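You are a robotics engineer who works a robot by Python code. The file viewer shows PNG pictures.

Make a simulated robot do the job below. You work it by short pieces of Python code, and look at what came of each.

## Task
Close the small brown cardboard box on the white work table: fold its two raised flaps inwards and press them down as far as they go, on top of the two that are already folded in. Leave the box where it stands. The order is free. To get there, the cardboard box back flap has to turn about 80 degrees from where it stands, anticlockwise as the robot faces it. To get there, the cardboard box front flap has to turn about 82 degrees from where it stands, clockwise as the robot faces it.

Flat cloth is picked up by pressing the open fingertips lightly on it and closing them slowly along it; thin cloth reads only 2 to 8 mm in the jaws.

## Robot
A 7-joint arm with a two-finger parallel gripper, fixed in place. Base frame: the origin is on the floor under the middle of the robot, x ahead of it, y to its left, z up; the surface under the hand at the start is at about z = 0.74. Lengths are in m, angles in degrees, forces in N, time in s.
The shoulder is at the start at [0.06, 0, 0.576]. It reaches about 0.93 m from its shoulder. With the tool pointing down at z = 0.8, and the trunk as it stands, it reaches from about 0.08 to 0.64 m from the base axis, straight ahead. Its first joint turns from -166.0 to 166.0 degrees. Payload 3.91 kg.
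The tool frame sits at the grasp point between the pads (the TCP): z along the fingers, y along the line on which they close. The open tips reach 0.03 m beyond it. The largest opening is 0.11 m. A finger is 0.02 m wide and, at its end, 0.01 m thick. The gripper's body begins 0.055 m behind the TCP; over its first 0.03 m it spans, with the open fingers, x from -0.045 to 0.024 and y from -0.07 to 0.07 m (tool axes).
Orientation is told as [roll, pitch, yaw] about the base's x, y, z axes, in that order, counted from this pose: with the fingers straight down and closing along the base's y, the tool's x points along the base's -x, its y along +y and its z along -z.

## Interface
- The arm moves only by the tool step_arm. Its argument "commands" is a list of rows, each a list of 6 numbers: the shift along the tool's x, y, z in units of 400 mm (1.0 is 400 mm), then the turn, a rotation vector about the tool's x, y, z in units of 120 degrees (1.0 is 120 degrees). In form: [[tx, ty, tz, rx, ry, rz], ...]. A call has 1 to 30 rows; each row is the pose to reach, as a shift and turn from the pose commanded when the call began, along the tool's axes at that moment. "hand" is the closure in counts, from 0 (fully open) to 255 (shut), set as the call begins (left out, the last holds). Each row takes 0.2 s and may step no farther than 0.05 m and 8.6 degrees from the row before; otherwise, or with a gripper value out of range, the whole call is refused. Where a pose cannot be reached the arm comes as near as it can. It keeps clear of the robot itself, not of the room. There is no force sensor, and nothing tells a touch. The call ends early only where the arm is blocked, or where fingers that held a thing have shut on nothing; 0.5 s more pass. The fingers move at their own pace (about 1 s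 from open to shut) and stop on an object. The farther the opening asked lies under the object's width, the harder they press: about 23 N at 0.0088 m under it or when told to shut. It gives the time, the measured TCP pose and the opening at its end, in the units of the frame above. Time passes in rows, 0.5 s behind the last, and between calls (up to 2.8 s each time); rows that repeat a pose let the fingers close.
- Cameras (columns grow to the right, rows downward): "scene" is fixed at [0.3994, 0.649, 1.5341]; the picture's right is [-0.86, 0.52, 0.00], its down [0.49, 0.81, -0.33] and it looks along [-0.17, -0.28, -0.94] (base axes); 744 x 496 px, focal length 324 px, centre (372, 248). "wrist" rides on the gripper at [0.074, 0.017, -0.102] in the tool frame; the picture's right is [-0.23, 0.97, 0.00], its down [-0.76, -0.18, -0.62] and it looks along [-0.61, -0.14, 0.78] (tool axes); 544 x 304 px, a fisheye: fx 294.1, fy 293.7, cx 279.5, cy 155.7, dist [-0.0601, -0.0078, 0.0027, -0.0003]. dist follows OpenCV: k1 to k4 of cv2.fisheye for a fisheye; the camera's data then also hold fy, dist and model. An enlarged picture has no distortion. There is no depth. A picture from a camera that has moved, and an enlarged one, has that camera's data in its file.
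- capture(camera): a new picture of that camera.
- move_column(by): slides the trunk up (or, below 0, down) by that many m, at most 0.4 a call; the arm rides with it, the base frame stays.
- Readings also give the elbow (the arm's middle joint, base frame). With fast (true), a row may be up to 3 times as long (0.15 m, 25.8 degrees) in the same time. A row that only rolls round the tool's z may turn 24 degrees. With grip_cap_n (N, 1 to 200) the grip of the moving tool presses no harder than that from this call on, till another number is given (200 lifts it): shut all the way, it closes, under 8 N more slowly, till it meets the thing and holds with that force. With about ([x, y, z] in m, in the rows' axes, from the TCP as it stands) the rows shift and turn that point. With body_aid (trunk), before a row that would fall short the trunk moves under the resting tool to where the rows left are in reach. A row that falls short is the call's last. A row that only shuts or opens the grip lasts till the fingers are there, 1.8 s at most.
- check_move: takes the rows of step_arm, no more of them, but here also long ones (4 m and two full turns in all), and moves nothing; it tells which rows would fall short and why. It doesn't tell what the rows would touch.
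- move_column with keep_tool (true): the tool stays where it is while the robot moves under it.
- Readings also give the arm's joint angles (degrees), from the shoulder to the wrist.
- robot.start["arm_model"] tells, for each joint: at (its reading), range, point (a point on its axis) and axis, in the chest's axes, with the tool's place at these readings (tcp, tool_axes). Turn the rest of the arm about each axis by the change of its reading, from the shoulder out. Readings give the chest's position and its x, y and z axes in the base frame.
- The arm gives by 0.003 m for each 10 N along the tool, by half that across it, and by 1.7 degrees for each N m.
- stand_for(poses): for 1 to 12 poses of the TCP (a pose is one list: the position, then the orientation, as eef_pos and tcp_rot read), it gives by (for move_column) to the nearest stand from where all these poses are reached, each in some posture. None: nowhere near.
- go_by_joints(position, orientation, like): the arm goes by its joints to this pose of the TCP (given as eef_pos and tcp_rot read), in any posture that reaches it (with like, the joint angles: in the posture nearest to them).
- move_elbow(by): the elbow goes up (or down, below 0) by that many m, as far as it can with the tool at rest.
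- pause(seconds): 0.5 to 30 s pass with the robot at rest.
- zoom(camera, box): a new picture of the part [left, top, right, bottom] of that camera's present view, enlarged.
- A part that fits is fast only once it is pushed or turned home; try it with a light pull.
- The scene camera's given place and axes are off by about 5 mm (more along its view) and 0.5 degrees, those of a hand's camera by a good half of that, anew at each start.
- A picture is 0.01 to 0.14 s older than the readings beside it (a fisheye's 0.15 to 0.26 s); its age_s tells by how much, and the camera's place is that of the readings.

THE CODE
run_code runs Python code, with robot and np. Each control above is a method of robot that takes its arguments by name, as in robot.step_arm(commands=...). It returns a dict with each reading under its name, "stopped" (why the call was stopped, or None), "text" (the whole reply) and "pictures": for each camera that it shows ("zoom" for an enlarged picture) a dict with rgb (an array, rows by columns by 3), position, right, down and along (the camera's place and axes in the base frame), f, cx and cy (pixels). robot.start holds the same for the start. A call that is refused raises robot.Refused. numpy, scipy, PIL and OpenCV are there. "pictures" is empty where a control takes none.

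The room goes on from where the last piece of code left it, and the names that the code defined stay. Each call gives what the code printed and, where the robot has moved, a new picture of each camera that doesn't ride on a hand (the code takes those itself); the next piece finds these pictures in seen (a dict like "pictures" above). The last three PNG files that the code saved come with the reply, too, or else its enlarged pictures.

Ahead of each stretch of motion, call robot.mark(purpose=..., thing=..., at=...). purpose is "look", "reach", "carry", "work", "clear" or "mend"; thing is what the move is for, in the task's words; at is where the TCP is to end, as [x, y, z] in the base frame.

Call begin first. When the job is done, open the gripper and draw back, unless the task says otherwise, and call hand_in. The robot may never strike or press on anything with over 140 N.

Request:
begin()

```text
The code runs in /workdir/runs/start0.
t: 0.0
eef_pos: [0.5554, -0.1214, 0.8319]
tcp_rot: [0.1, 0.1, 0.0]
grip_width: 0.11
joint angles: [10.9, 24.1, -5.6, 49.4, 2.4, 106.5, -15.3]
elbow: [0.2444, -0.0412, 0.9046]
trunk travel left (down, up): [-0.131, 0.059]
chest position: [0.0011, -0.0, 0.5749]
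chest axes: [[1.0, 0.0, -0.0023], [0.0, 1.0, -0.0005], [0.0023, 0.0005, 1.0]]
at 0 s; pictures: scene
```

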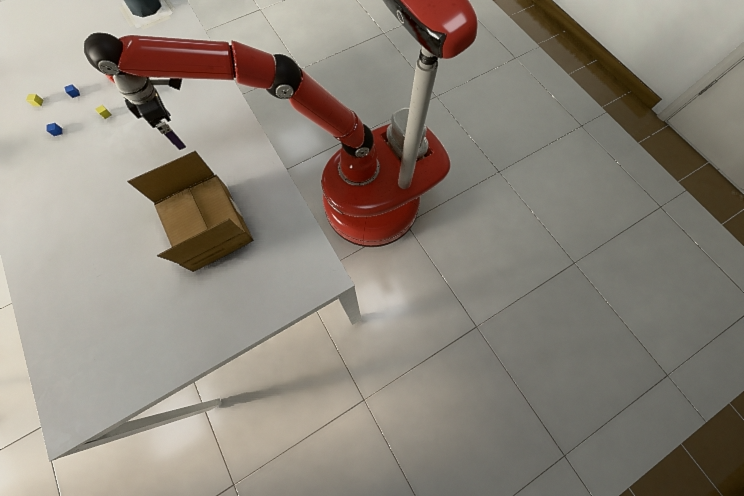

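```python
from PIL import Image
print(robot.start.keys())
print(robot.start['arm_model'])
z=robot.zoom(camera='scene',box=[110,130,290,290])
print(z['text'])
p=z['pictures']['zoom']; print({k:v for k,v in p.items() if k!='rgb'}, p['rgb'].shape)
Image.fromarray(p['rgb']).save('z.png')
w=robot.capture(camera='wrist')
pw=w['pictures']['wrist']; print({k:v for k,v in pw.items() if k!='rgb'})
Image.fromarray(pw['rgb']).resize((1088,608)).save('w.png')
print({k:v for k,v in robot.start['pictures']['scene'].items() if k!='rgb'})
```

```text
dict_keys(['stopped', 'text', 't', 'eef_pos', 'tcp_rot', 'grip_width', 'joint angles', 'elbow', 'trunk travel left (down, up)', 'chest position', 'chest axes', 'pictures', 'arm_model'])
{'at': [10.88, 24.1, -5.62, 49.38, 2.42, 106.54, -15.31], 'range': [[-164.0, 164.0], [-84.0, 118.0], [-147.0, 147.0], [2.0, 147.0], [-164.0, 164.0], [-115.0, 115.0], [-172.0, 172.0]], 'point': [[0.059, -0.0002, -0.1671], [0.0587, -0.0003, 0.0004], [0.1035, -0.009, 0.103], [0.2412, -0.0394, 0.3271], [0.3332, -0.0631, 0.3953], [0.5503, -0.1226, 0.463], [0.5505, -0.1226, 0.393]], 'axis': [[0.0023, 0.0005, -1.0], [0.1887, 0.982, 0.0009], [0.3989, -0.0775, 0.9137], [0.2756, 0.9605, -0.0389], [0.9235, -0.2534, 0.2879], [0.2641, 0.9645, 0.0015], [0.0037, 0.0006, -1.0]], 'slides': [False, False, False, False, False, False, False], 'tcp': [0.551, -0.1225, 0.258], 'tool_axes': [[-1.0, 0.0001, -0.0037], [0.0001, 1.0, 0.0006], [0.0037, 0.0006, -1.0]]}
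3.10 times; it has an f, cx and cy of its own
{'position': array([0.3994, 0.649 , 1.5341]), 'right': array([-0.8567,  0.5159,  0.    ]), 'down': array([ 0.4868,  0.8084, -0.3309]), 'along': array([-0.1707, -0.2835, -0.9437]), 'f': 1004.4, 'cx': 905.2, 'cy': 365.8, 'age_s': 0.03} (496, 744, 3)
{'position': array([ 0.4814, -0.1057,  0.9349]), 'right': array([ 2.277e-01,  9.737e-01, -2.000e-04]), 'down': array([ 0.7614, -0.1779,  0.6234]), 'along': array([ 0.607 , -0.1421, -0.7819]), 'f': 294.1, 'cx': 279.5, 'cy': 155.7, 'fy': 293.7, 'dist': array([-0.0601, -0.0078,  0.0027, -0.0003]), 'model': 'fisheye', 'age_s': 0.189}
{'position': array([0.3994, 0.649 , 1.5341]), 'right': array([-0.8567,  0.5159,  0.    ]), 'down': array([ 0.4868,  0.8084, -0.3309]), 'along': array([-0.1707, -0.2835, -0.9437]), 'f': 324.0, 'cx': 372.0, 'cy': 248.0, 'age_s': 0.03}
at 0 s; pictures: z.png, w.png
```

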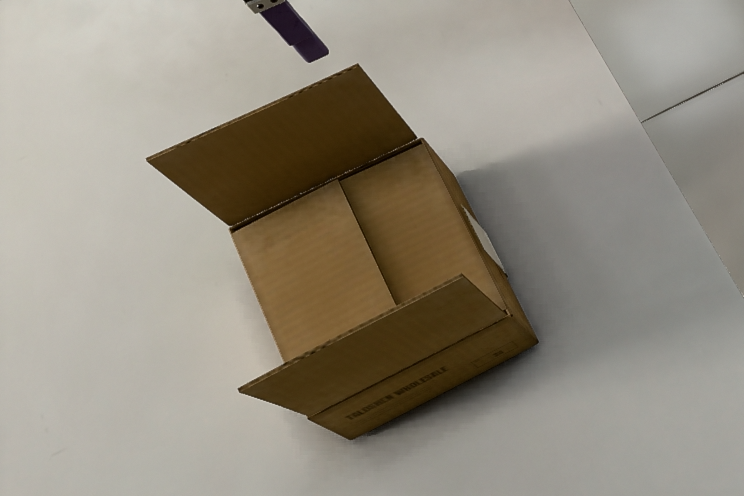

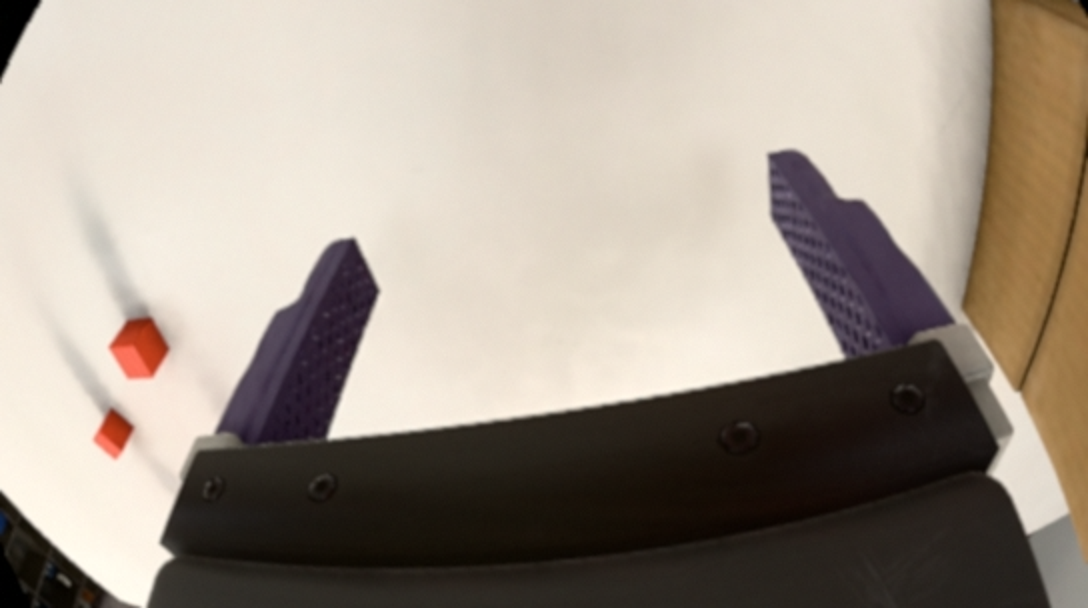

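```python
Z={}
for n,b in {'a':[118,140,242,223],'b':[142,200,266,283]}.items():
    z=robot.zoom(camera='scene',box=b); p=z['pictures']['zoom']; Z[n]=p
    print({k:v for k,v in p.items() if k in('f','cx','cy')})
    im=p['rgb'].astype(float)/255
    im=(im**0.7*255).astype(np.uint8)
    Image.fromarray(im).resize((1488,992),Image.BICUBIC).save(n+'.png')
```

```text
{'f': 1936.3, 'cx': 1519.4, 'cy': 645.4}
{'f': 1936.3, 'cx': 1376.0, 'cy': 286.8}
at 0 s; pictures: a.png, b.png
```

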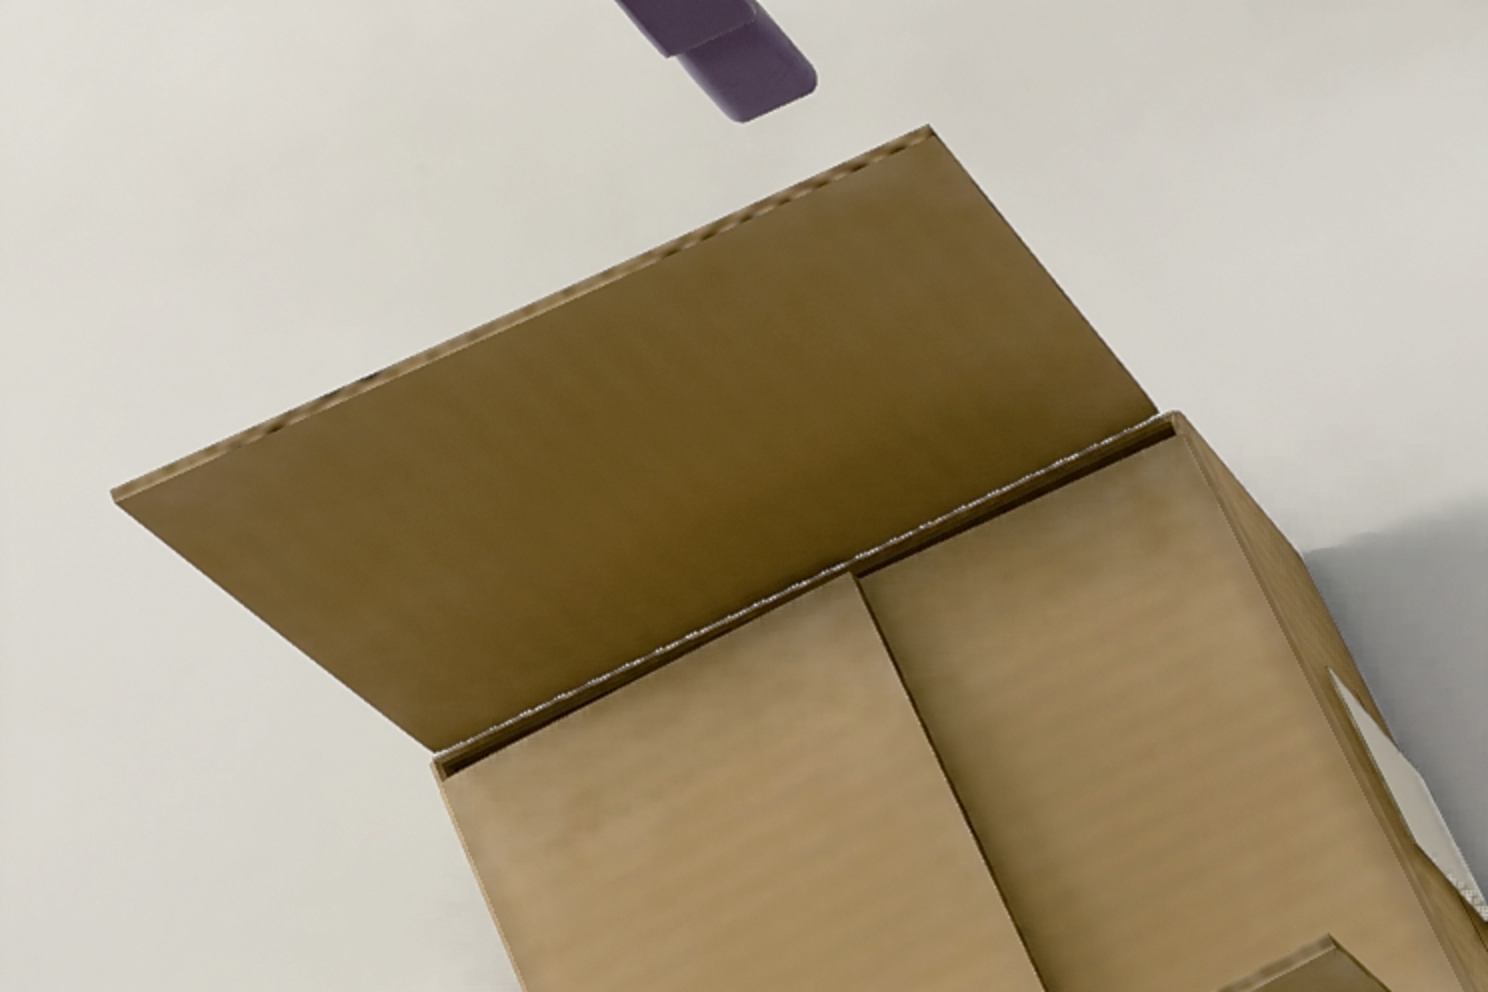

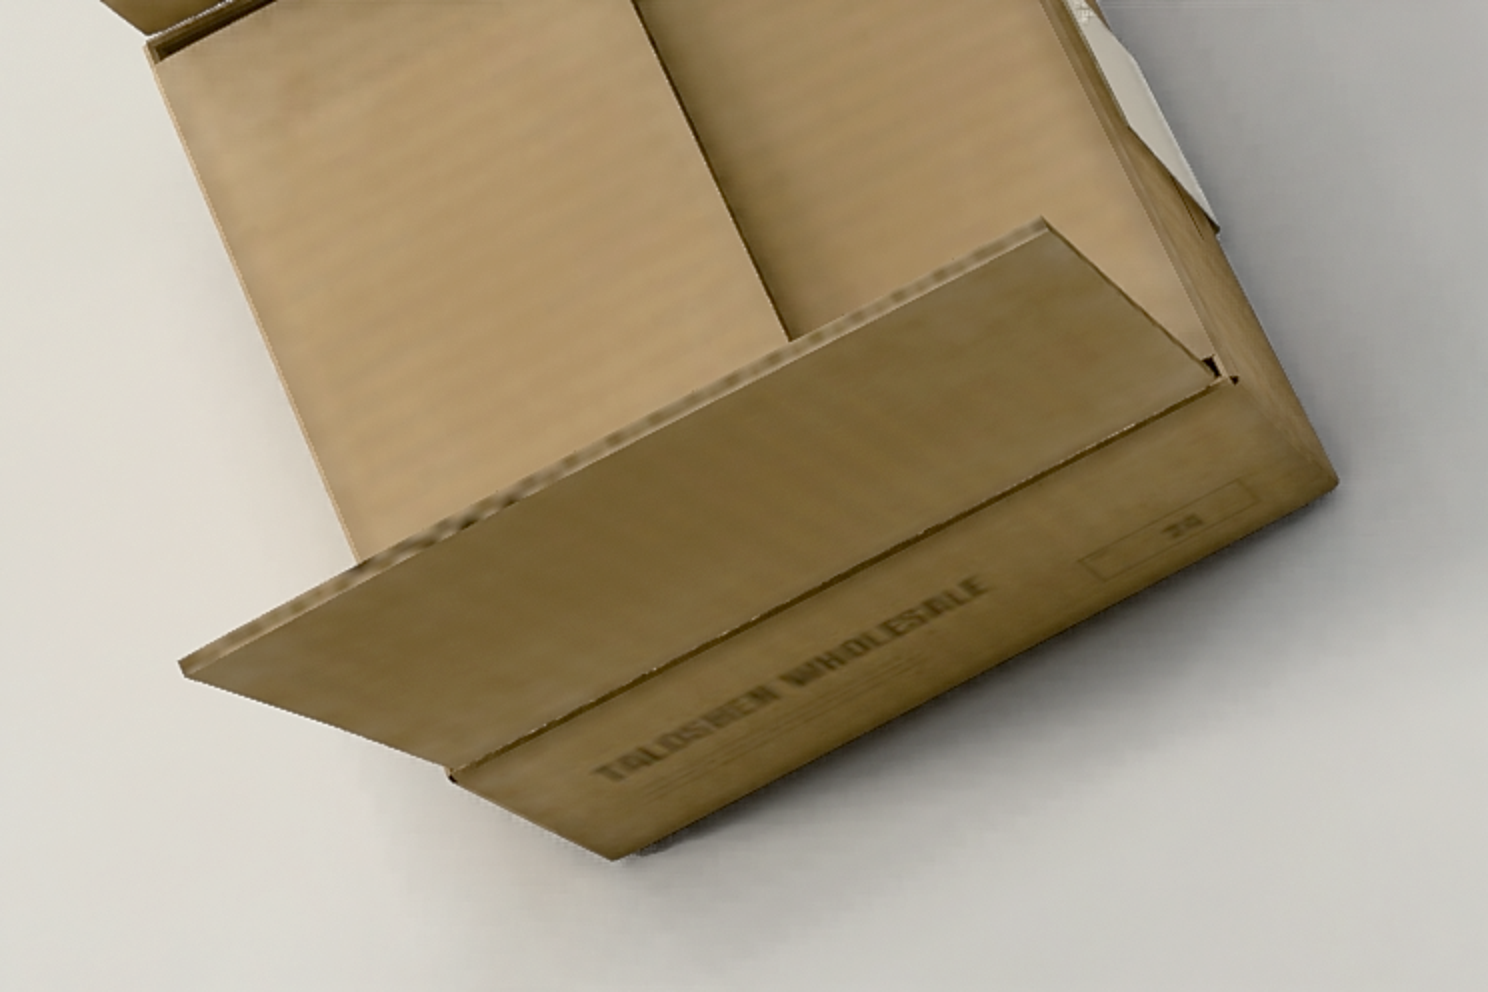

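```python
from scipy.optimize import least_squares
from scipy.spatial.transform import Rotation as Rot
def proj(p,X):
    d=np.asarray(X)-p['position']
    return np.array([p['cx']+p['f']*d@p['right']/(d@p['along']), p['cy']+p['f']*d@p['down']/(d@p['along'])])
def ray(p,u,v):
    d=p['along']+p['right']*(u-p['cx'])/p['f']+p['down']*(v-p['cy'])/p['f']; return d/np.linalg.norm(d)
def onz(p,u,v,z):
    d=ray(p,u,v); return p['position']+d*(z-p['position'][2])/d[2]
def model(q,zt=0.74):
    cx,cy,yaw,L,W,H,Lf,aR,aL,ins=q
    R=Rot.from_euler('z',yaw).as_matrix(); c=np.array([cx,cy,zt])
    f=lambda x,y,z:c+R@np.array([x,y,z])
    M={}
    for sx,nx in((1,'f'),(-1,'n')):
        for sy,ny,a in((1,'L',aL),(-1,'R',aR)):
            M['b'+nx+ny]=f(sx*L/2,sy*W/2,0); M['t'+nx+ny]=f(sx*L/2,sy*W/2,H)
            M['e'+nx+ny]=f(sx*(L/2-ins),sy*(W/2-0.0015-Lf*np.cos(a)),H+0.002+Lf*np.sin(a))
    return M
obs=[('a','efR',113,494),('a','enR',931,127),('a','tfR',432,762),('a','tnR',1180,412),('a','bnR',1304,555),
('b','efL',182,667),('b','enL',1044,220),('b','tfL',448,776),('b','tnL',1238,381),('b','bfL',613,860),('b','bnL',1338,485),('b','tfR',145,42)]
def res(q):
    M=model(q); return np.concatenate([proj(Z[k],M[n])-np.array([u,v])/2 for k,n,u,v in obs])
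s=least_squares(res,[0.55,0.12,0,0.17,0.17,0.1,0.085,1.5,1.5,0.003]); Q=s.x
print(Q.round(4),np.degrees(Q[[2,7,8]]),res(Q).round(1))
for k,v in model(Q).items(): print(k,v.round(4))
print('finger tip check',proj(Z['a'],[0.5554,-0.1214+0.06,0.8319-0.03])*2)
for uv in[(35,100),(72,91),(103,111),(54,129),(354,286),(52,460)]: print(onz(robot.start['pictures']['scene'],*uv,0.745).round(3))
```

```text
[ 0.5929  0.1392 -0.0059  0.1671  0.1869  0.0621  0.0936  1.656   1.689
  0.003 ] [-0.33547693 94.87998704 96.77107741] [ 1.2  0.4  0.  -0.9  0.3  0.  -0.2 -1.1 -1.8  0.1 -2.4 -2.8  1.2  3.5
  0.7  1.4 -1.1 -2.2  0.4  0.6  1.3 -0.5  0.4  1.4]
bfL [0.677  0.2321 0.74  ]
tfL [0.677  0.2321 0.8021]
efL [0.674  0.2417 0.897 ]
bfR [0.6759 0.0453 0.74  ]
tfR [0.6759 0.0453 0.8021]
efR [0.6728 0.0388 0.8973]
bnL [0.5099 0.2331 0.74  ]
tnL [0.5099 0.2331 0.8021]
enL [0.513  0.2426 0.897 ]
bnR [0.5088 0.0462 0.74  ]
tnR [0.5088 0.0462 0.8021]
enR [0.5118 0.0398 0.8973]
finger tip check [801.60390321 145.40205964]
[ 0.895 -0.535  0.745]
[ 0.789 -0.512  0.745]
[ 0.728 -0.385  0.745]
[ 0.871 -0.394  0.745]
[0.346 0.474 0.745]
[1.075 0.469 0.745]
at 0 s; pictures: none, as the robot has not moved
```

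```python
import cv2
def projw(p,X):
    if 'dist' not in p: return proj(p,X)
    d=np.asarray(X)-p['position']; x,y,z=d@p['right'],d@p['down'],d@p['along']
    r=np.hypot(x,y); th=np.arctan2(r,z); k=p['dist']
    td=th*(1+k[0]*th**2+k[1]*th**4+k[2]*th**6+k[3]*th**8)
    return np.array([p['cx']+p['f']*td*x/r,p['cy']+p['fy']*td*y/r])
EDG=[('bfL','bnL'),('bfR','bnR'),('bfL','bfR'),('bnL','bnR'),('tfL','tnL'),('tfR','tnR'),('tfL','tfR'),('tnL','tnR'),('efL','enL'),('efR','enR')]+[('b'+k,'t'+k) for k in('fL','fR','nL','nR')]+[('e'+k,'t'+k) for k in('fL','fR','nL','nR')]
def overlay(p,M,name,S=3):
    im=cv2.resize(p['rgb'],None,fx=S,fy=S,interpolation=cv2.INTER_CUBIC)
    for a,b in EDG:
        pts=np.array([(projw(p,M[a]+(M[b]-M[a])*t)+0.5)*S-0.5 for t in np.linspace(0,1,20)])
        cv2.polylines(im,[pts.round().astype(np.int32)],False,(0,255,0),1)
    Image.fromarray(im).save(name)
overlay(pw,model(Q),'w.png')
for k in('bnR','tnR','bfR','tfR'): print(k,projw(pw,model(Q)[k]))
z=robot.zoom(camera='wrist',box=[424,100,544,220]); pz=z['pictures']['zoom']; print({k:v for k,v in pz.items() if k!='rgb'},pz['rgb'].shape)
overlay(pz,model(Q),'wz.png',2)
z=robot.zoom(camera='wrist',box=[424,0,544,100]); pz2=z['pictures']['zoom']
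overlay(pz2,model(Q),'wz2.png',2)
```

```text
bnR [479.47271016  -9.59032727]
tnR [530.28430284  11.25087262]
bfR [466.9716909 155.4187875]
tfR [493.61617714 198.64161492]
{'position': array([ 0.4814, -0.1057,  0.9349]), 'right': array([ 2.277e-01,  9.737e-01, -2.000e-04]), 'down': array([ 0.7614, -0.1779,  0.6234]), 'along': array([ 0.607 , -0.1421, -0.7819]), 'f': 583.9, 'cx': -318.5, 'cy': 256.8, 'age_s': 0.189} (544, 544, 3)
at 0 s; pictures: w.png, wz.png, wz2.png
```

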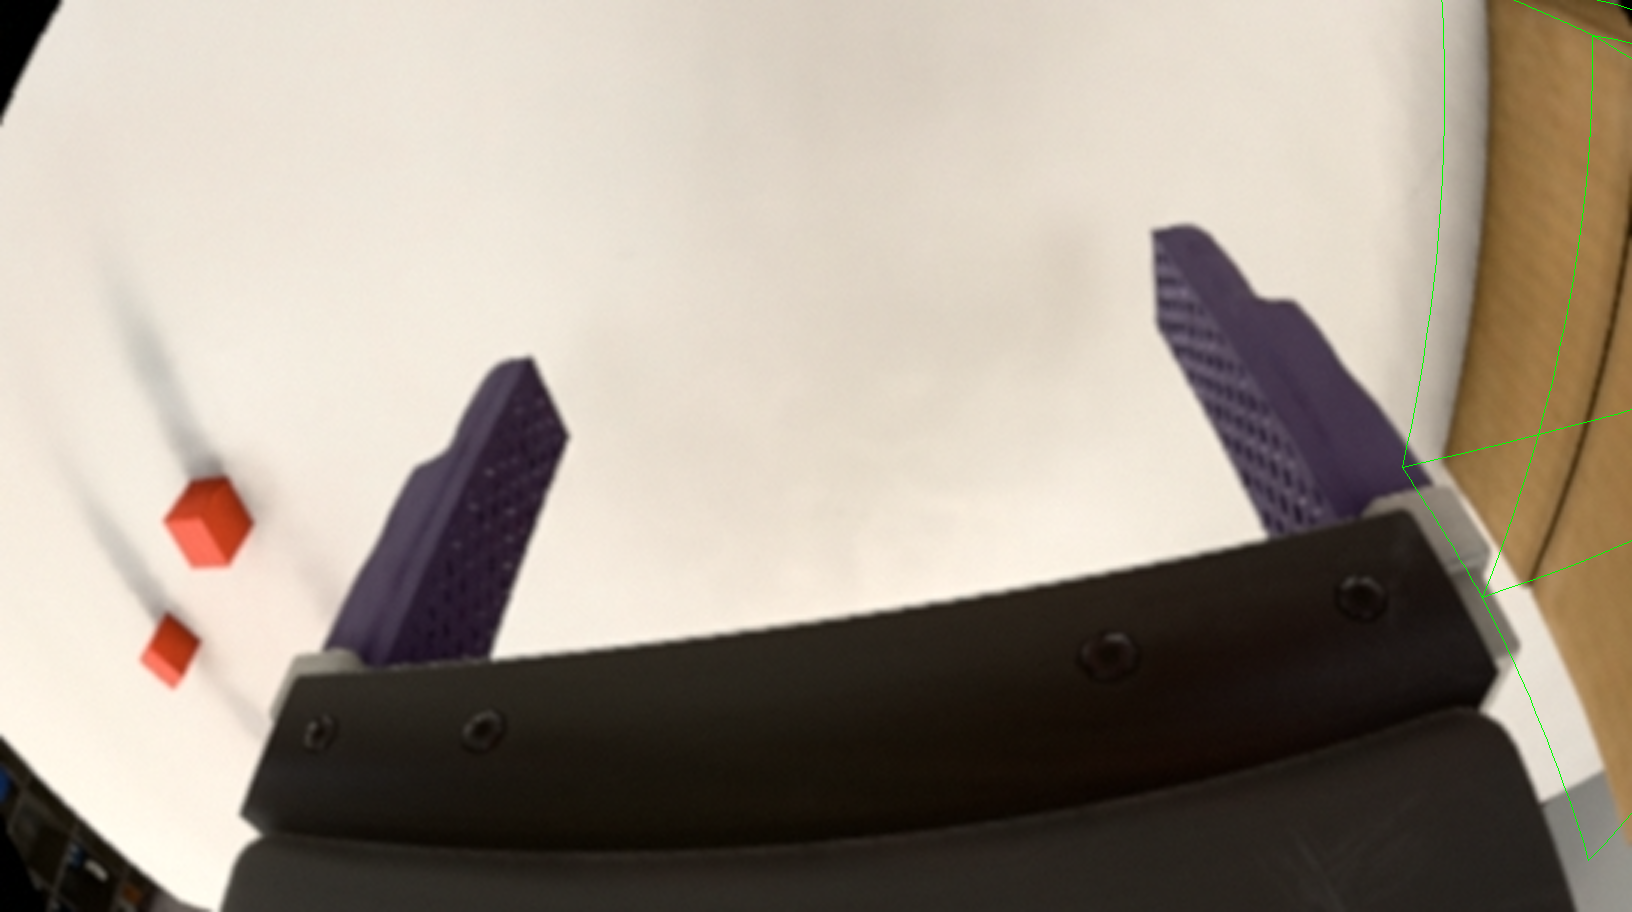

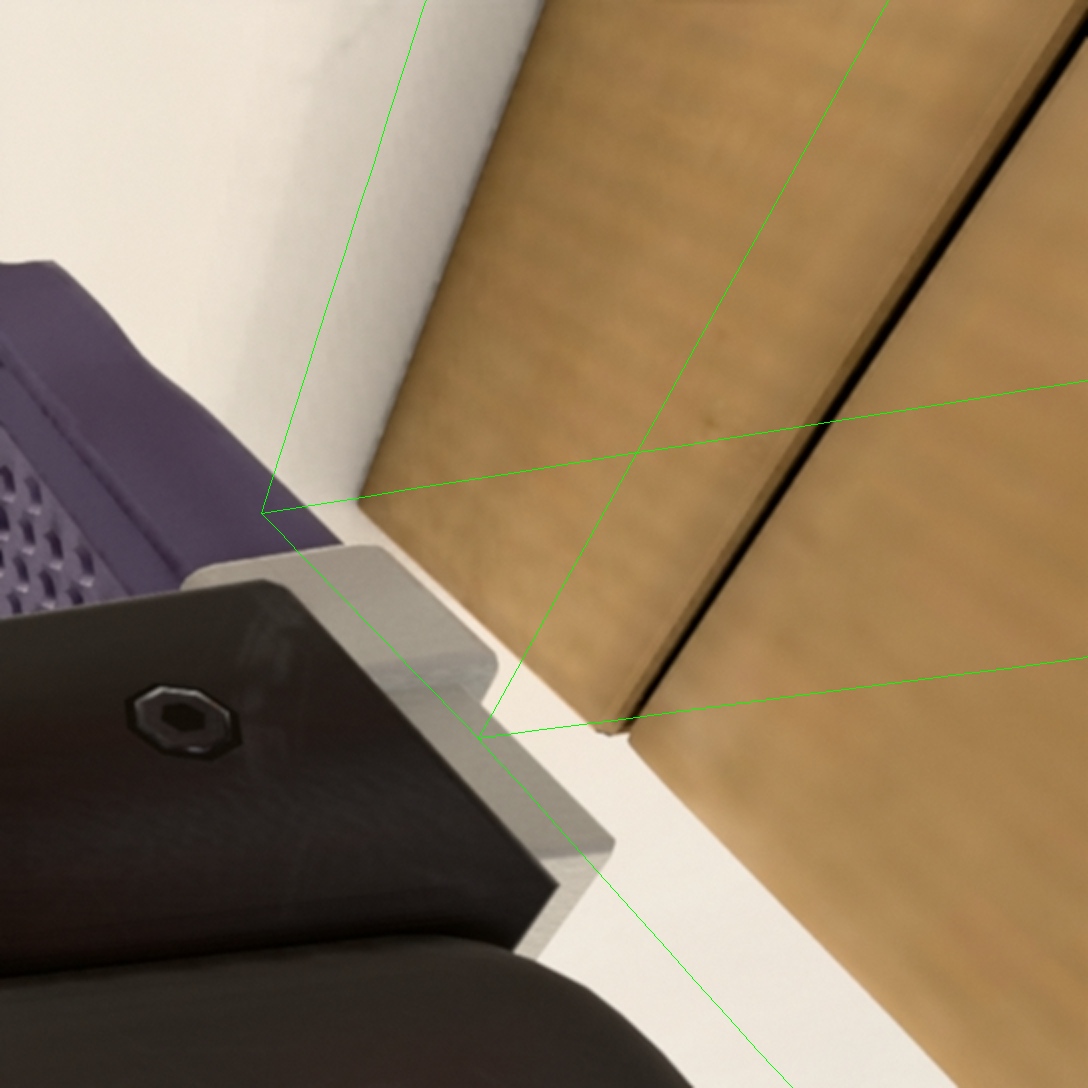

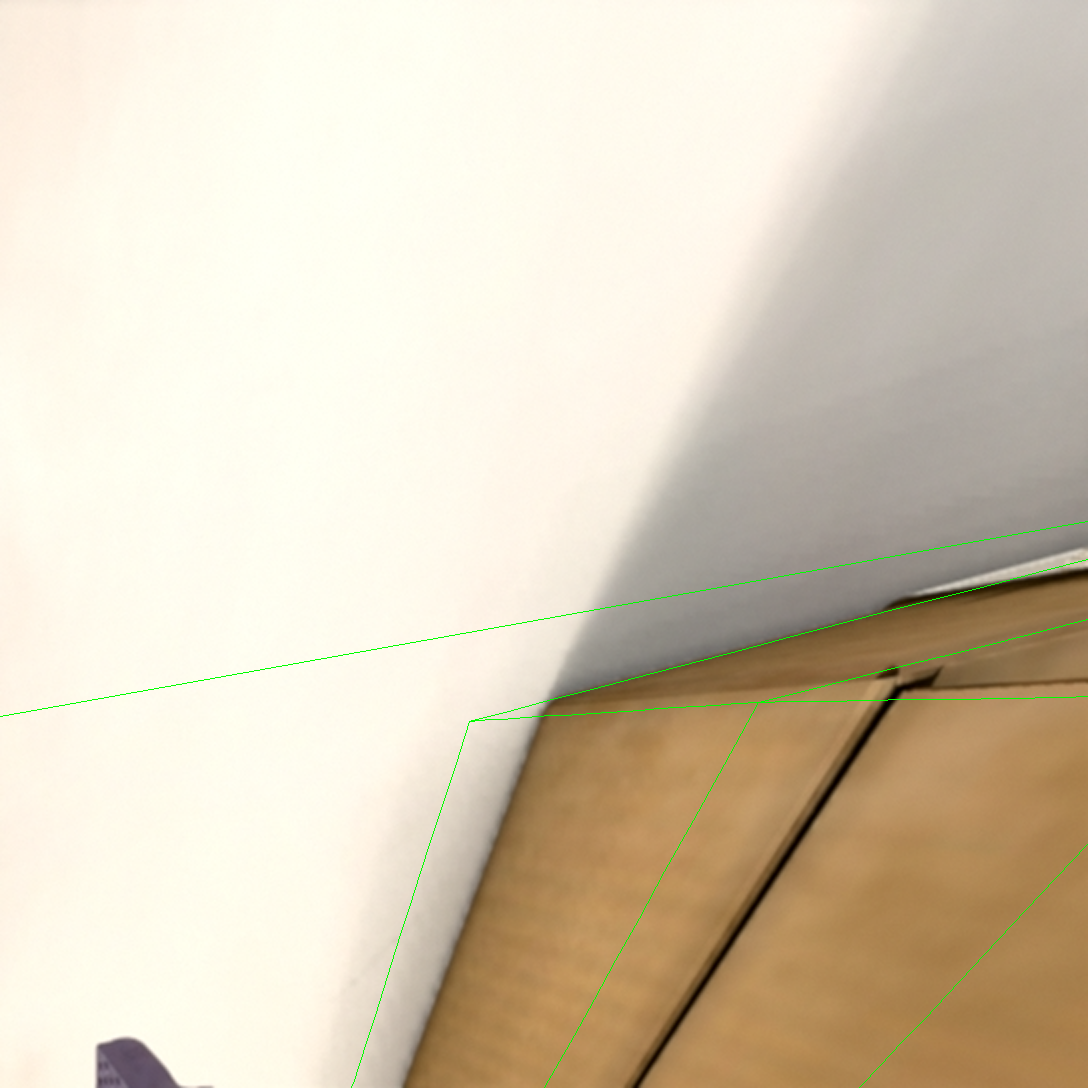

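```python
def adj(p,e):
    q=dict(p); A=np.array([p['right'],p['down'],p['along']]).T
    A2=A@Rot.from_rotvec(e[3:]).as_matrix()
    q['position']=p['position']+A@e[:3]; q['right'],q['down'],q['along']=A2.T; return q
T0=np.array([0.5554,-0.1214,0.8319])
wobs=[(pz,'bfR',358,503),(pz,'tfR',605,735),(pz2,'bnR',550,701),(pz2,'tnR',878,675)]
tips=[((-.01,-.055),531,357),((.01,-.055),569,437),((-.01,.055),1152,231),((.01,.055),1158,322)]
for (dx,dy),u,v in tips: print((projw(pw,T0+[dx,dy,-.03])+.5)*3,u,v)
def res2(x,pr=False):
    M=model(x[:10],x[10]); es=x[11:17]; ew=x[17:23]
    r=[(proj(adj(Z[k],es),M[n])-np.array([u,v])/2)/1.5 for k,n,u,v in obs]
    r+=[(proj(adj(p,ew),M[n])-np.array([u,v])/2)/3 for p,n,u,v in wobs]
    r+=[(projw(adj(pw,ew),T0+[dx,dy,-.03])+.5-np.array([u,v])/3)/3 for (dx,dy),u,v in tips]
    r+=[(proj(adj(Z['a'],es),T0+[0,0.06,-.03])-np.array([780,104])/2)/5]
    r+=[es[:3]/[.005,.005,.008],es[3:]/np.radians(.5),ew[:3]/.003,ew[3:]/np.radians(.3),[(x[10]-.74)/.004]]
    return np.concatenate(r)
s=least_squares(res2,np.r_[Q,0.74,np.zeros(12)],x_scale='jac'); X=s.x
sd=np.sqrt(np.diag(np.linalg.inv(s.jac.T@s.jac)))
print(X.round(4),'\n',sd.round(4),np.degrees(X[[2,7,8]]),res2(X).round(1))
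M=model(X[:10],X[10])
for k,v in M.items(): print(k,v.round(4))
ES,EW=X[11:17],X[17:23]
z=robot.zoom(camera='scene',box=[110,140,290,280]); overlay(adj(z['pictures']['zoom'],ES),M,'z.png',2)
z=robot.zoom(camera='scene',box=[70,20,250,160]); Image.fromarray(z['pictures']['zoom']['rgb']).resize((1488,992)).save('h.png')
```

```text
[543.41911232 350.62810611] 531 357
[583.44982045 435.71801759] 569 437
[1152.11922483  225.83931772] 1152 231
[1157.77497125  325.20353527] 1158 322
[ 5.9150e-01  1.5260e-01  9.0000e-04  1.6440e-01  1.8350e-01  6.1100e-02
  9.2600e-02  1.6556e+00  1.6857e+00  3.0000e-03  7.4330e-01  1.1000e-03
  2.5000e-03  6.0000e-03 -2.9000e-03  1.0000e-03 -7.8000e-03  1.2000e-03
 -5.0000e-04  1.4000e-03  1.7000e-03 -1.5000e-03  4.0000e-04] 
 [0.0016 0.0018 0.0054 0.0011 0.0013 0.0008 0.0017 0.0213 0.0119 0.0004
 0.0019 0.004  0.0041 0.0059 0.0042 0.0032 0.0049 0.0011 0.001  0.0016
 0.0043 0.0046 0.0044] [5.27893947e-02 9.48600053e+01 9.65843918e+01] [ 0.4  0.2  0.  -0.4  0.   0.1 -0.1 -0.4 -1.4  0.2 -1.4 -2.1  1.   2.4
  0.7  0.9 -0.5 -1.2  0.2  0.   0.7 -0.3  0.1  1.  -0.3  0.3 -0.5 -0.4
 -0.9  0.3  1.  -0.2  0.6 -0.3  0.9  0.3 -0.3 -0.4 -0.3  0.6  0.3 -0.8
  0.2  0.5  0.7 -0.3  0.1 -0.9  0.4 -0.2  0.5  0.3 -0.3  0.1  0.8]
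bfL [0.6736 0.2444 0.7433]
tfL [0.6736 0.2444 0.8044]
efL [0.6706 0.2535 0.8984]
bfR [0.6738 0.0609 0.7433]
tfR [0.6738 0.0609 0.8044]
efR [0.6708 0.0545 0.8987]
bnL [0.5093 0.2442 0.7433]
tnL [0.5093 0.2442 0.8044]
enL [0.5123 0.2534 0.8984]
bnR [0.5094 0.0607 0.7433]
tnR [0.5094 0.0607 0.8044]
enR [0.5125 0.0544 0.8987]
at 0 s; pictures: z.png, h.png
```

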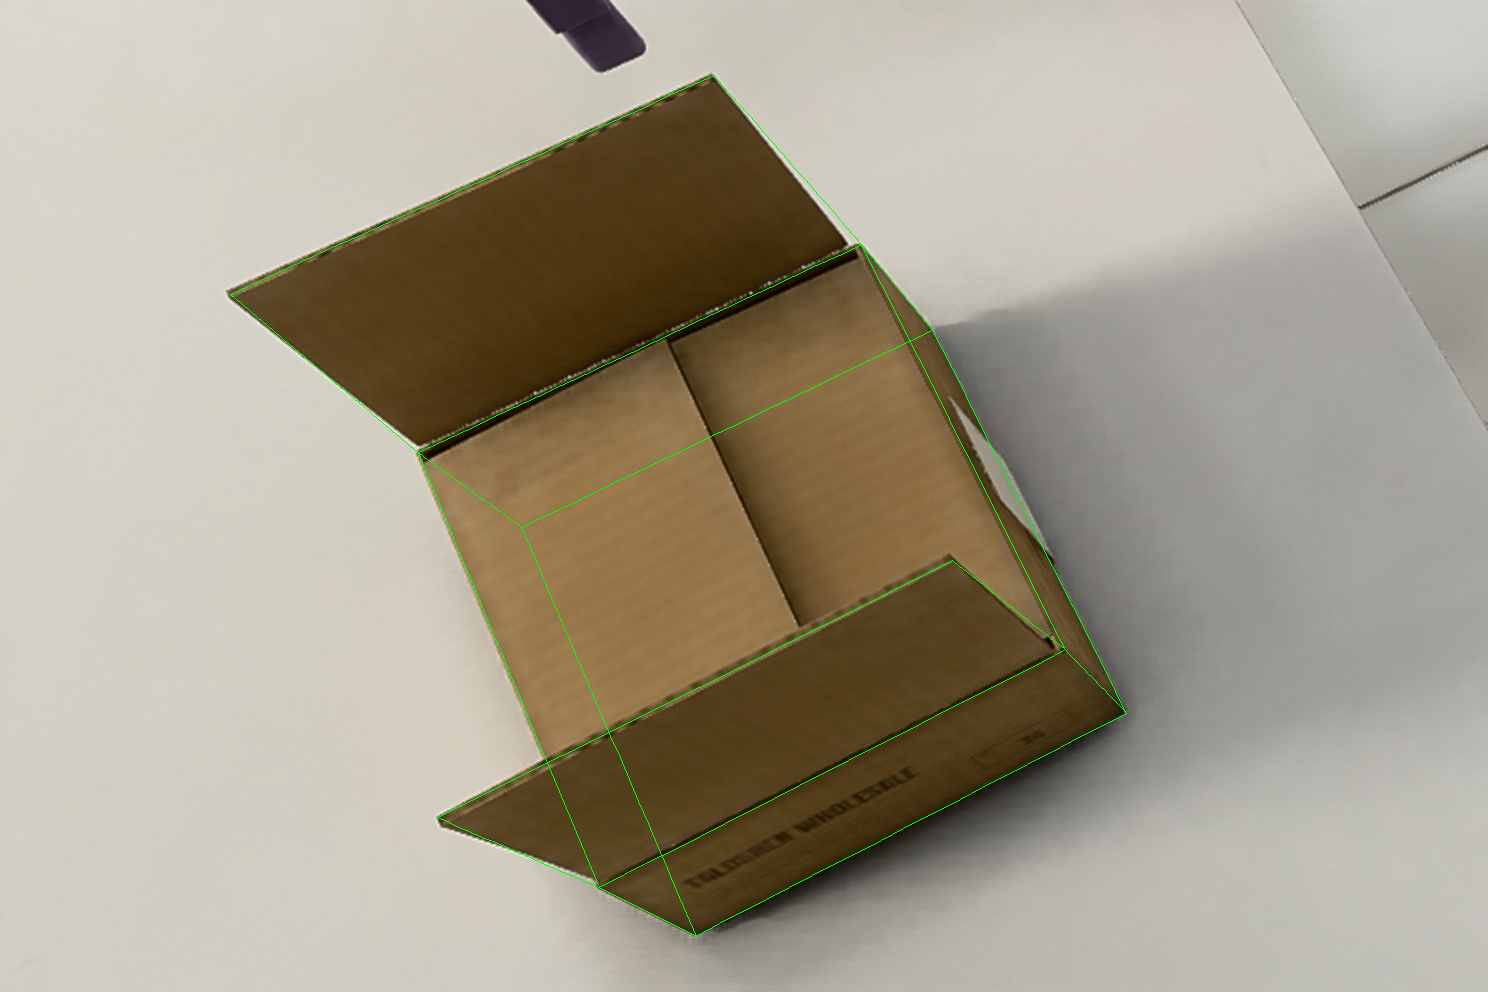

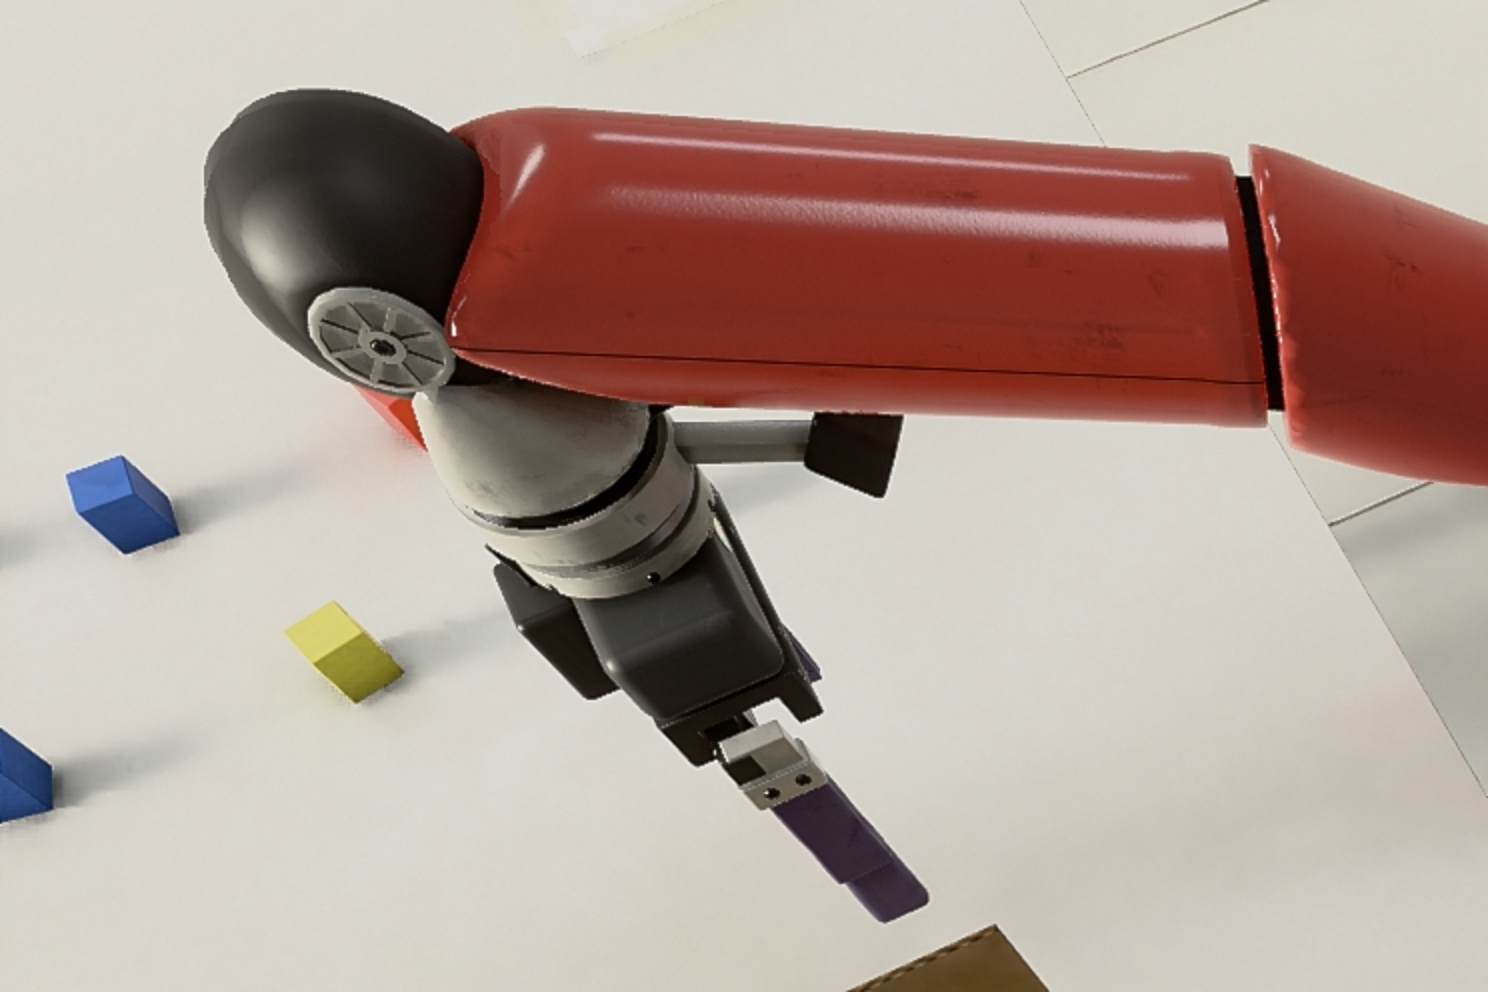

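```python
from scipy.spatial.transform import Slerp
R0=np.diag([-1.,1,-1])
def Rof(rpy): return Rot.from_euler('xyz',rpy,degrees=True).as_matrix()@R0
Pc=np.array(robot.start['eef_pos'],float); Rc=Rof([0,0,0])
def rows_for(poses):
    return [list(map(float,np.r_[Rc.T@(P-Pc)/0.4,np.degrees(Rot.from_matrix(Rc.T@R).as_rotvec())/120])) for P,R in poses]
def go(poses,**kw):
    global Pc,Rc
    r=robot.step_arm(commands=rows_for(poses),**kw)
    Pc,Rc=np.array(poses[-1][0]),poses[-1][1]
    print(r['text']); print('aim',Pc.round(4),'err',(np.array(r['eef_pos'])-Pc).round(4),'stopped',r['stopped'])
    return r
RT=Rof([0,-45,0]); print(RT.round(3))
OFF=RT@np.array([0.009,0,0.029])   # lowest edge of the finger tips
XC=0.585; HR=np.array([0.0625,0.806]); HL=np.array([0.2428,0.806])
def tcp(y,z): return np.array([XC,y,z])-OFF
def arc(side,a,r=0.070,t=0.002):
    a=np.radians(a); H,s=(HR,1) if side=='R' else (HL,-1)
    return tcp(H[0]+s*(r*np.cos(a)-t*np.sin(a)-0.008),H[1]+r*np.sin(a)+t*np.cos(a))
way=[tcp(0.028,0.876),arc('R',90),arc('R',45),arc('R',0),tcp(0.17,0.915),tcp(0.28,0.92),tcp(0.285,0.878),arc('L',90),arc('L',45),arc('L',0),tcp(0.17,0.93)]
print(np.round(way,3))
print(robot.check_move(commands=rows_for([(p,RT) for p in way]))['text'])
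```

```text
[[-0.707  0.     0.707]
 [ 0.     1.     0.   ]
 [-0.707  0.    -0.707]]
[[0.571 0.028 0.903]
 [0.571 0.053 0.903]
 [0.571 0.103 0.884]
 [0.571 0.124 0.835]
 [0.571 0.17  0.942]
 [0.571 0.28  0.947]
 [0.571 0.285 0.905]
 [0.571 0.253 0.903]
 [0.571 0.203 0.884]
 [0.571 0.181 0.835]
 [0.571 0.17  0.957]]
every row is in reach
at 0 s; pictures: scene
```

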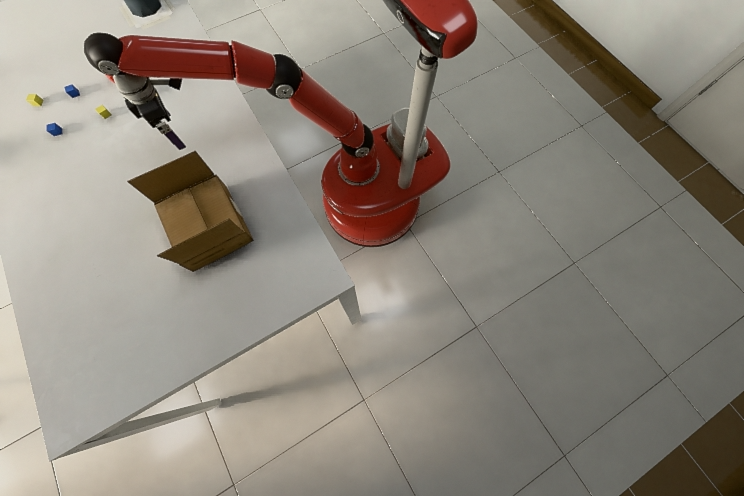

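```python
P1=tcp(0.028,0.876)
robot.mark(purpose='reach',thing='cardboard box back flap',at=P1.tolist())
sl=Slerp([0,1],Rot.from_matrix([Rc,RT])); P0=Pc.copy()
us=[.09,.23,.39,.55,.70,.83,.94,1]
poses=[]
for u in us:
    P=P0+(P1-P0)*u; P[2]=P0[2]+(P1[2]-P0[2])*(1-(1-u)**1.6); poses.append((P,sl(u).as_matrix()))
r=go(poses,hand=255)
def look(M=None,box=[110,120,290,280]):
    global lw,lz
    lw=robot.capture(camera='wrist')['pictures']['wrist']; lz=robot.zoom(camera='scene',box=box)['pictures']['zoom']
    if M is None:
        Image.fromarray(lw['rgb']).resize((1632,912),Image.BICUBIC).save('w.png'); Image.fromarray(lz['rgb']).resize((1488,992),Image.BICUBIC).save('z.png')
    else:
        overlay(adj(lw,EW),M,'w.png'); overlay(adj(lz,ES),M,'z.png',2)
look(M)
```

```text
t: 2.1
eef_pos: [0.5701, 0.0289, 0.9016]
tcp_rot: [0.0, -44.8, 0.0]
grip_width: 0.0003
joint angles: [-2.8, -1.0, 1.5, 81.1, -3.7, 55.1, 5.3]
elbow: [0.092, 0.0015, 0.9515]
joints allow a turn about the tool's z of: [160.0, -170.0]
trunk travel left (down, up): [-0.131, 0.059]
chest position: [0.0006, 0.0004, 0.5749]
chest axes: [[1.0, 0.0, -0.0013], [0.0, 1.0, -0.0013], [0.0013, 0.0013, 1.0]]
aim [0.5709 0.028  0.9029] err [-0.0008  0.0009 -0.0013] stopped None
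at 2 s; pictures: scene, w.png, z.png
```

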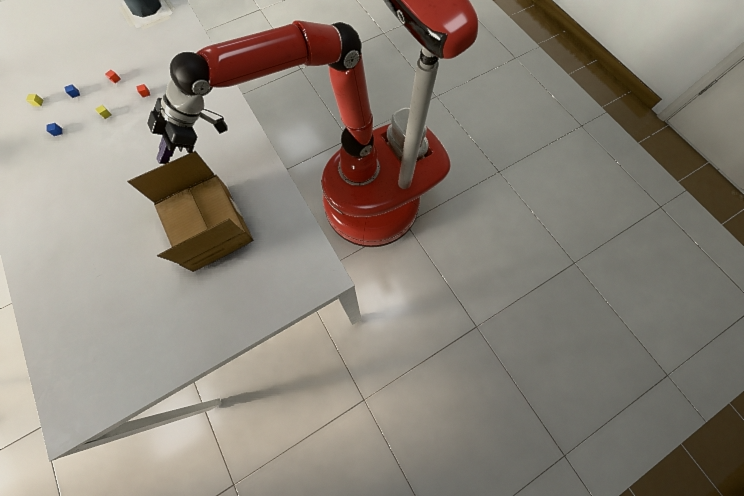

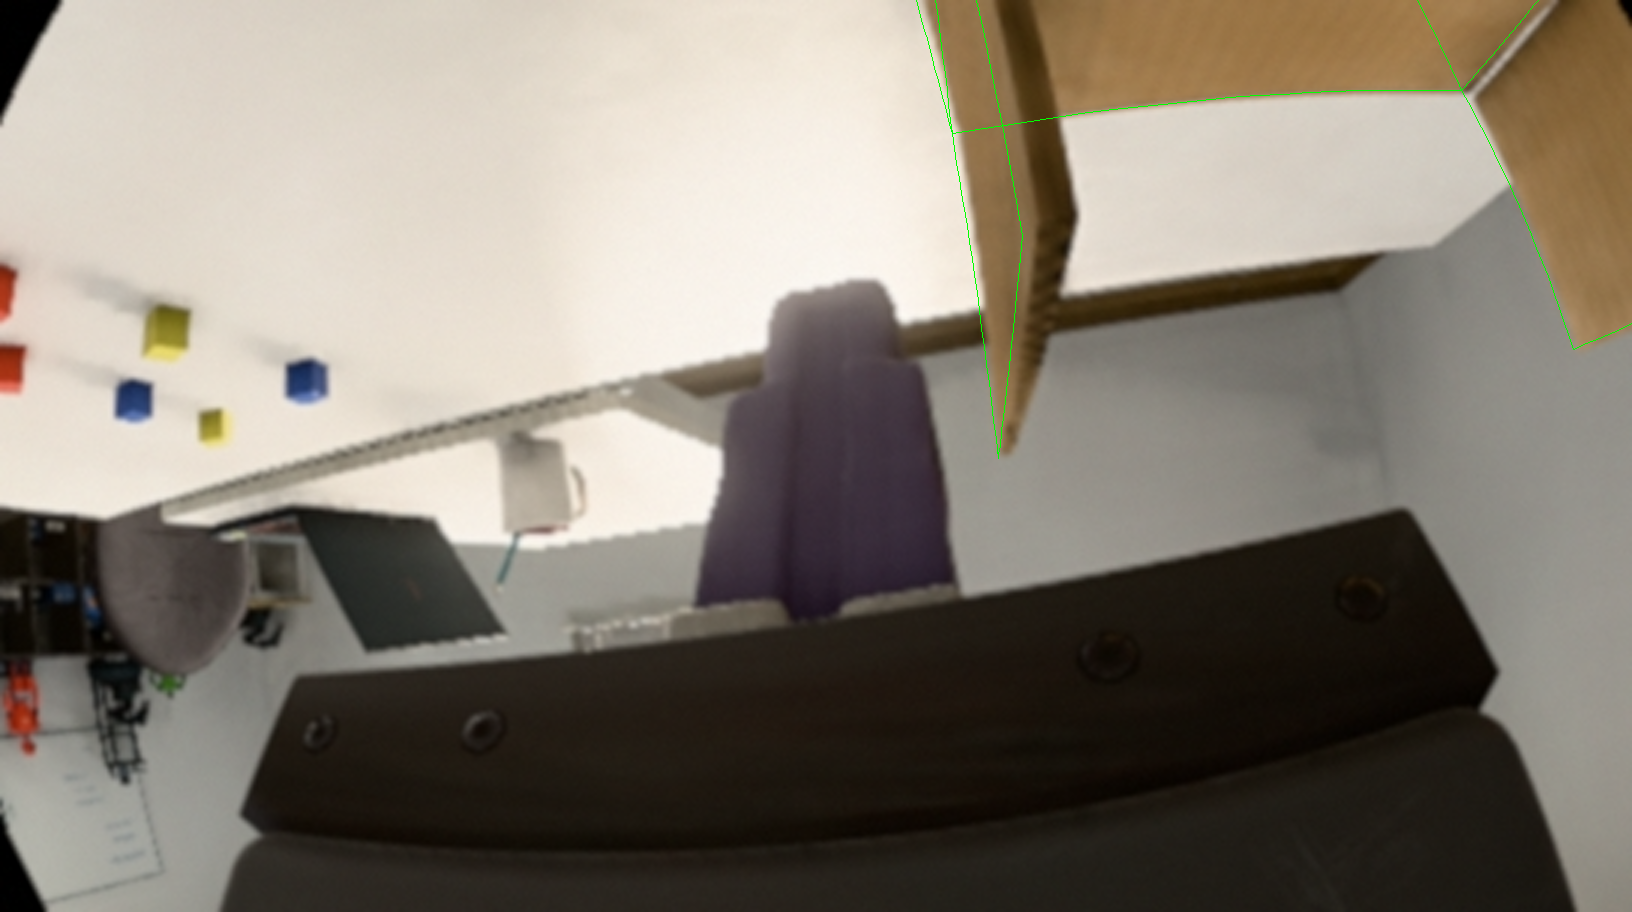

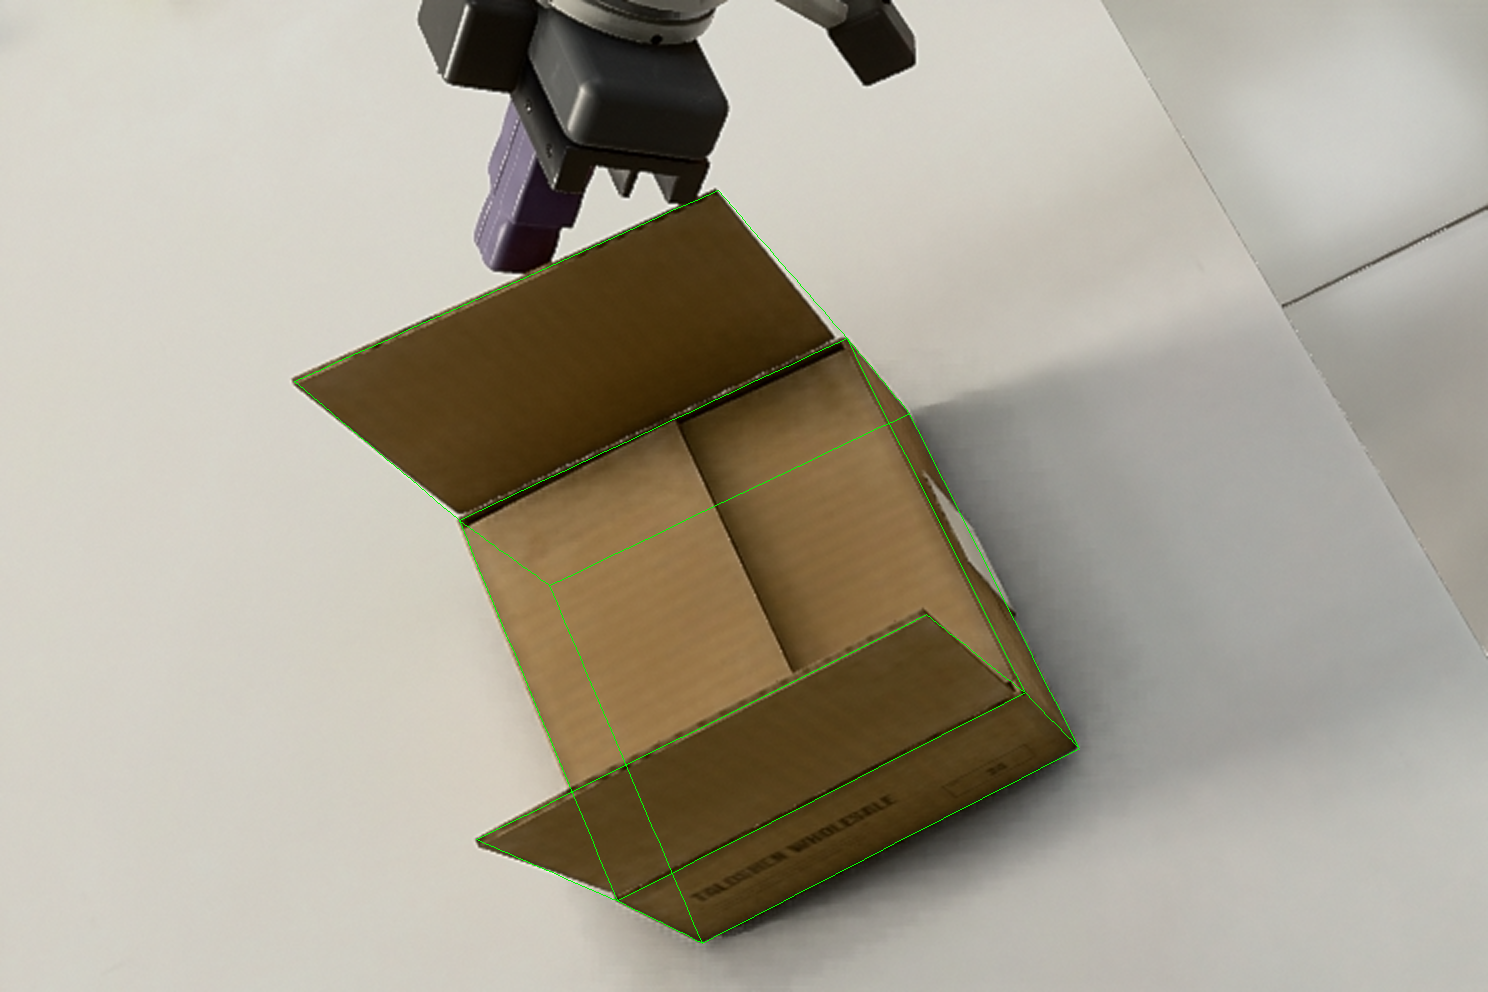

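```python
p3=robot.zoom(camera='wrist',box=[280,0,400,160])['pictures']['zoom']; overlay(adj(p3,EW),M,'a.png',2)
p4=robot.zoom(camera='wrist',box=[430,0,544,130])['pictures']['zoom']; overlay(adj(p4,EW),M,'b.png',2)
```

```text
at 2 s; pictures: a.png, b.png
```

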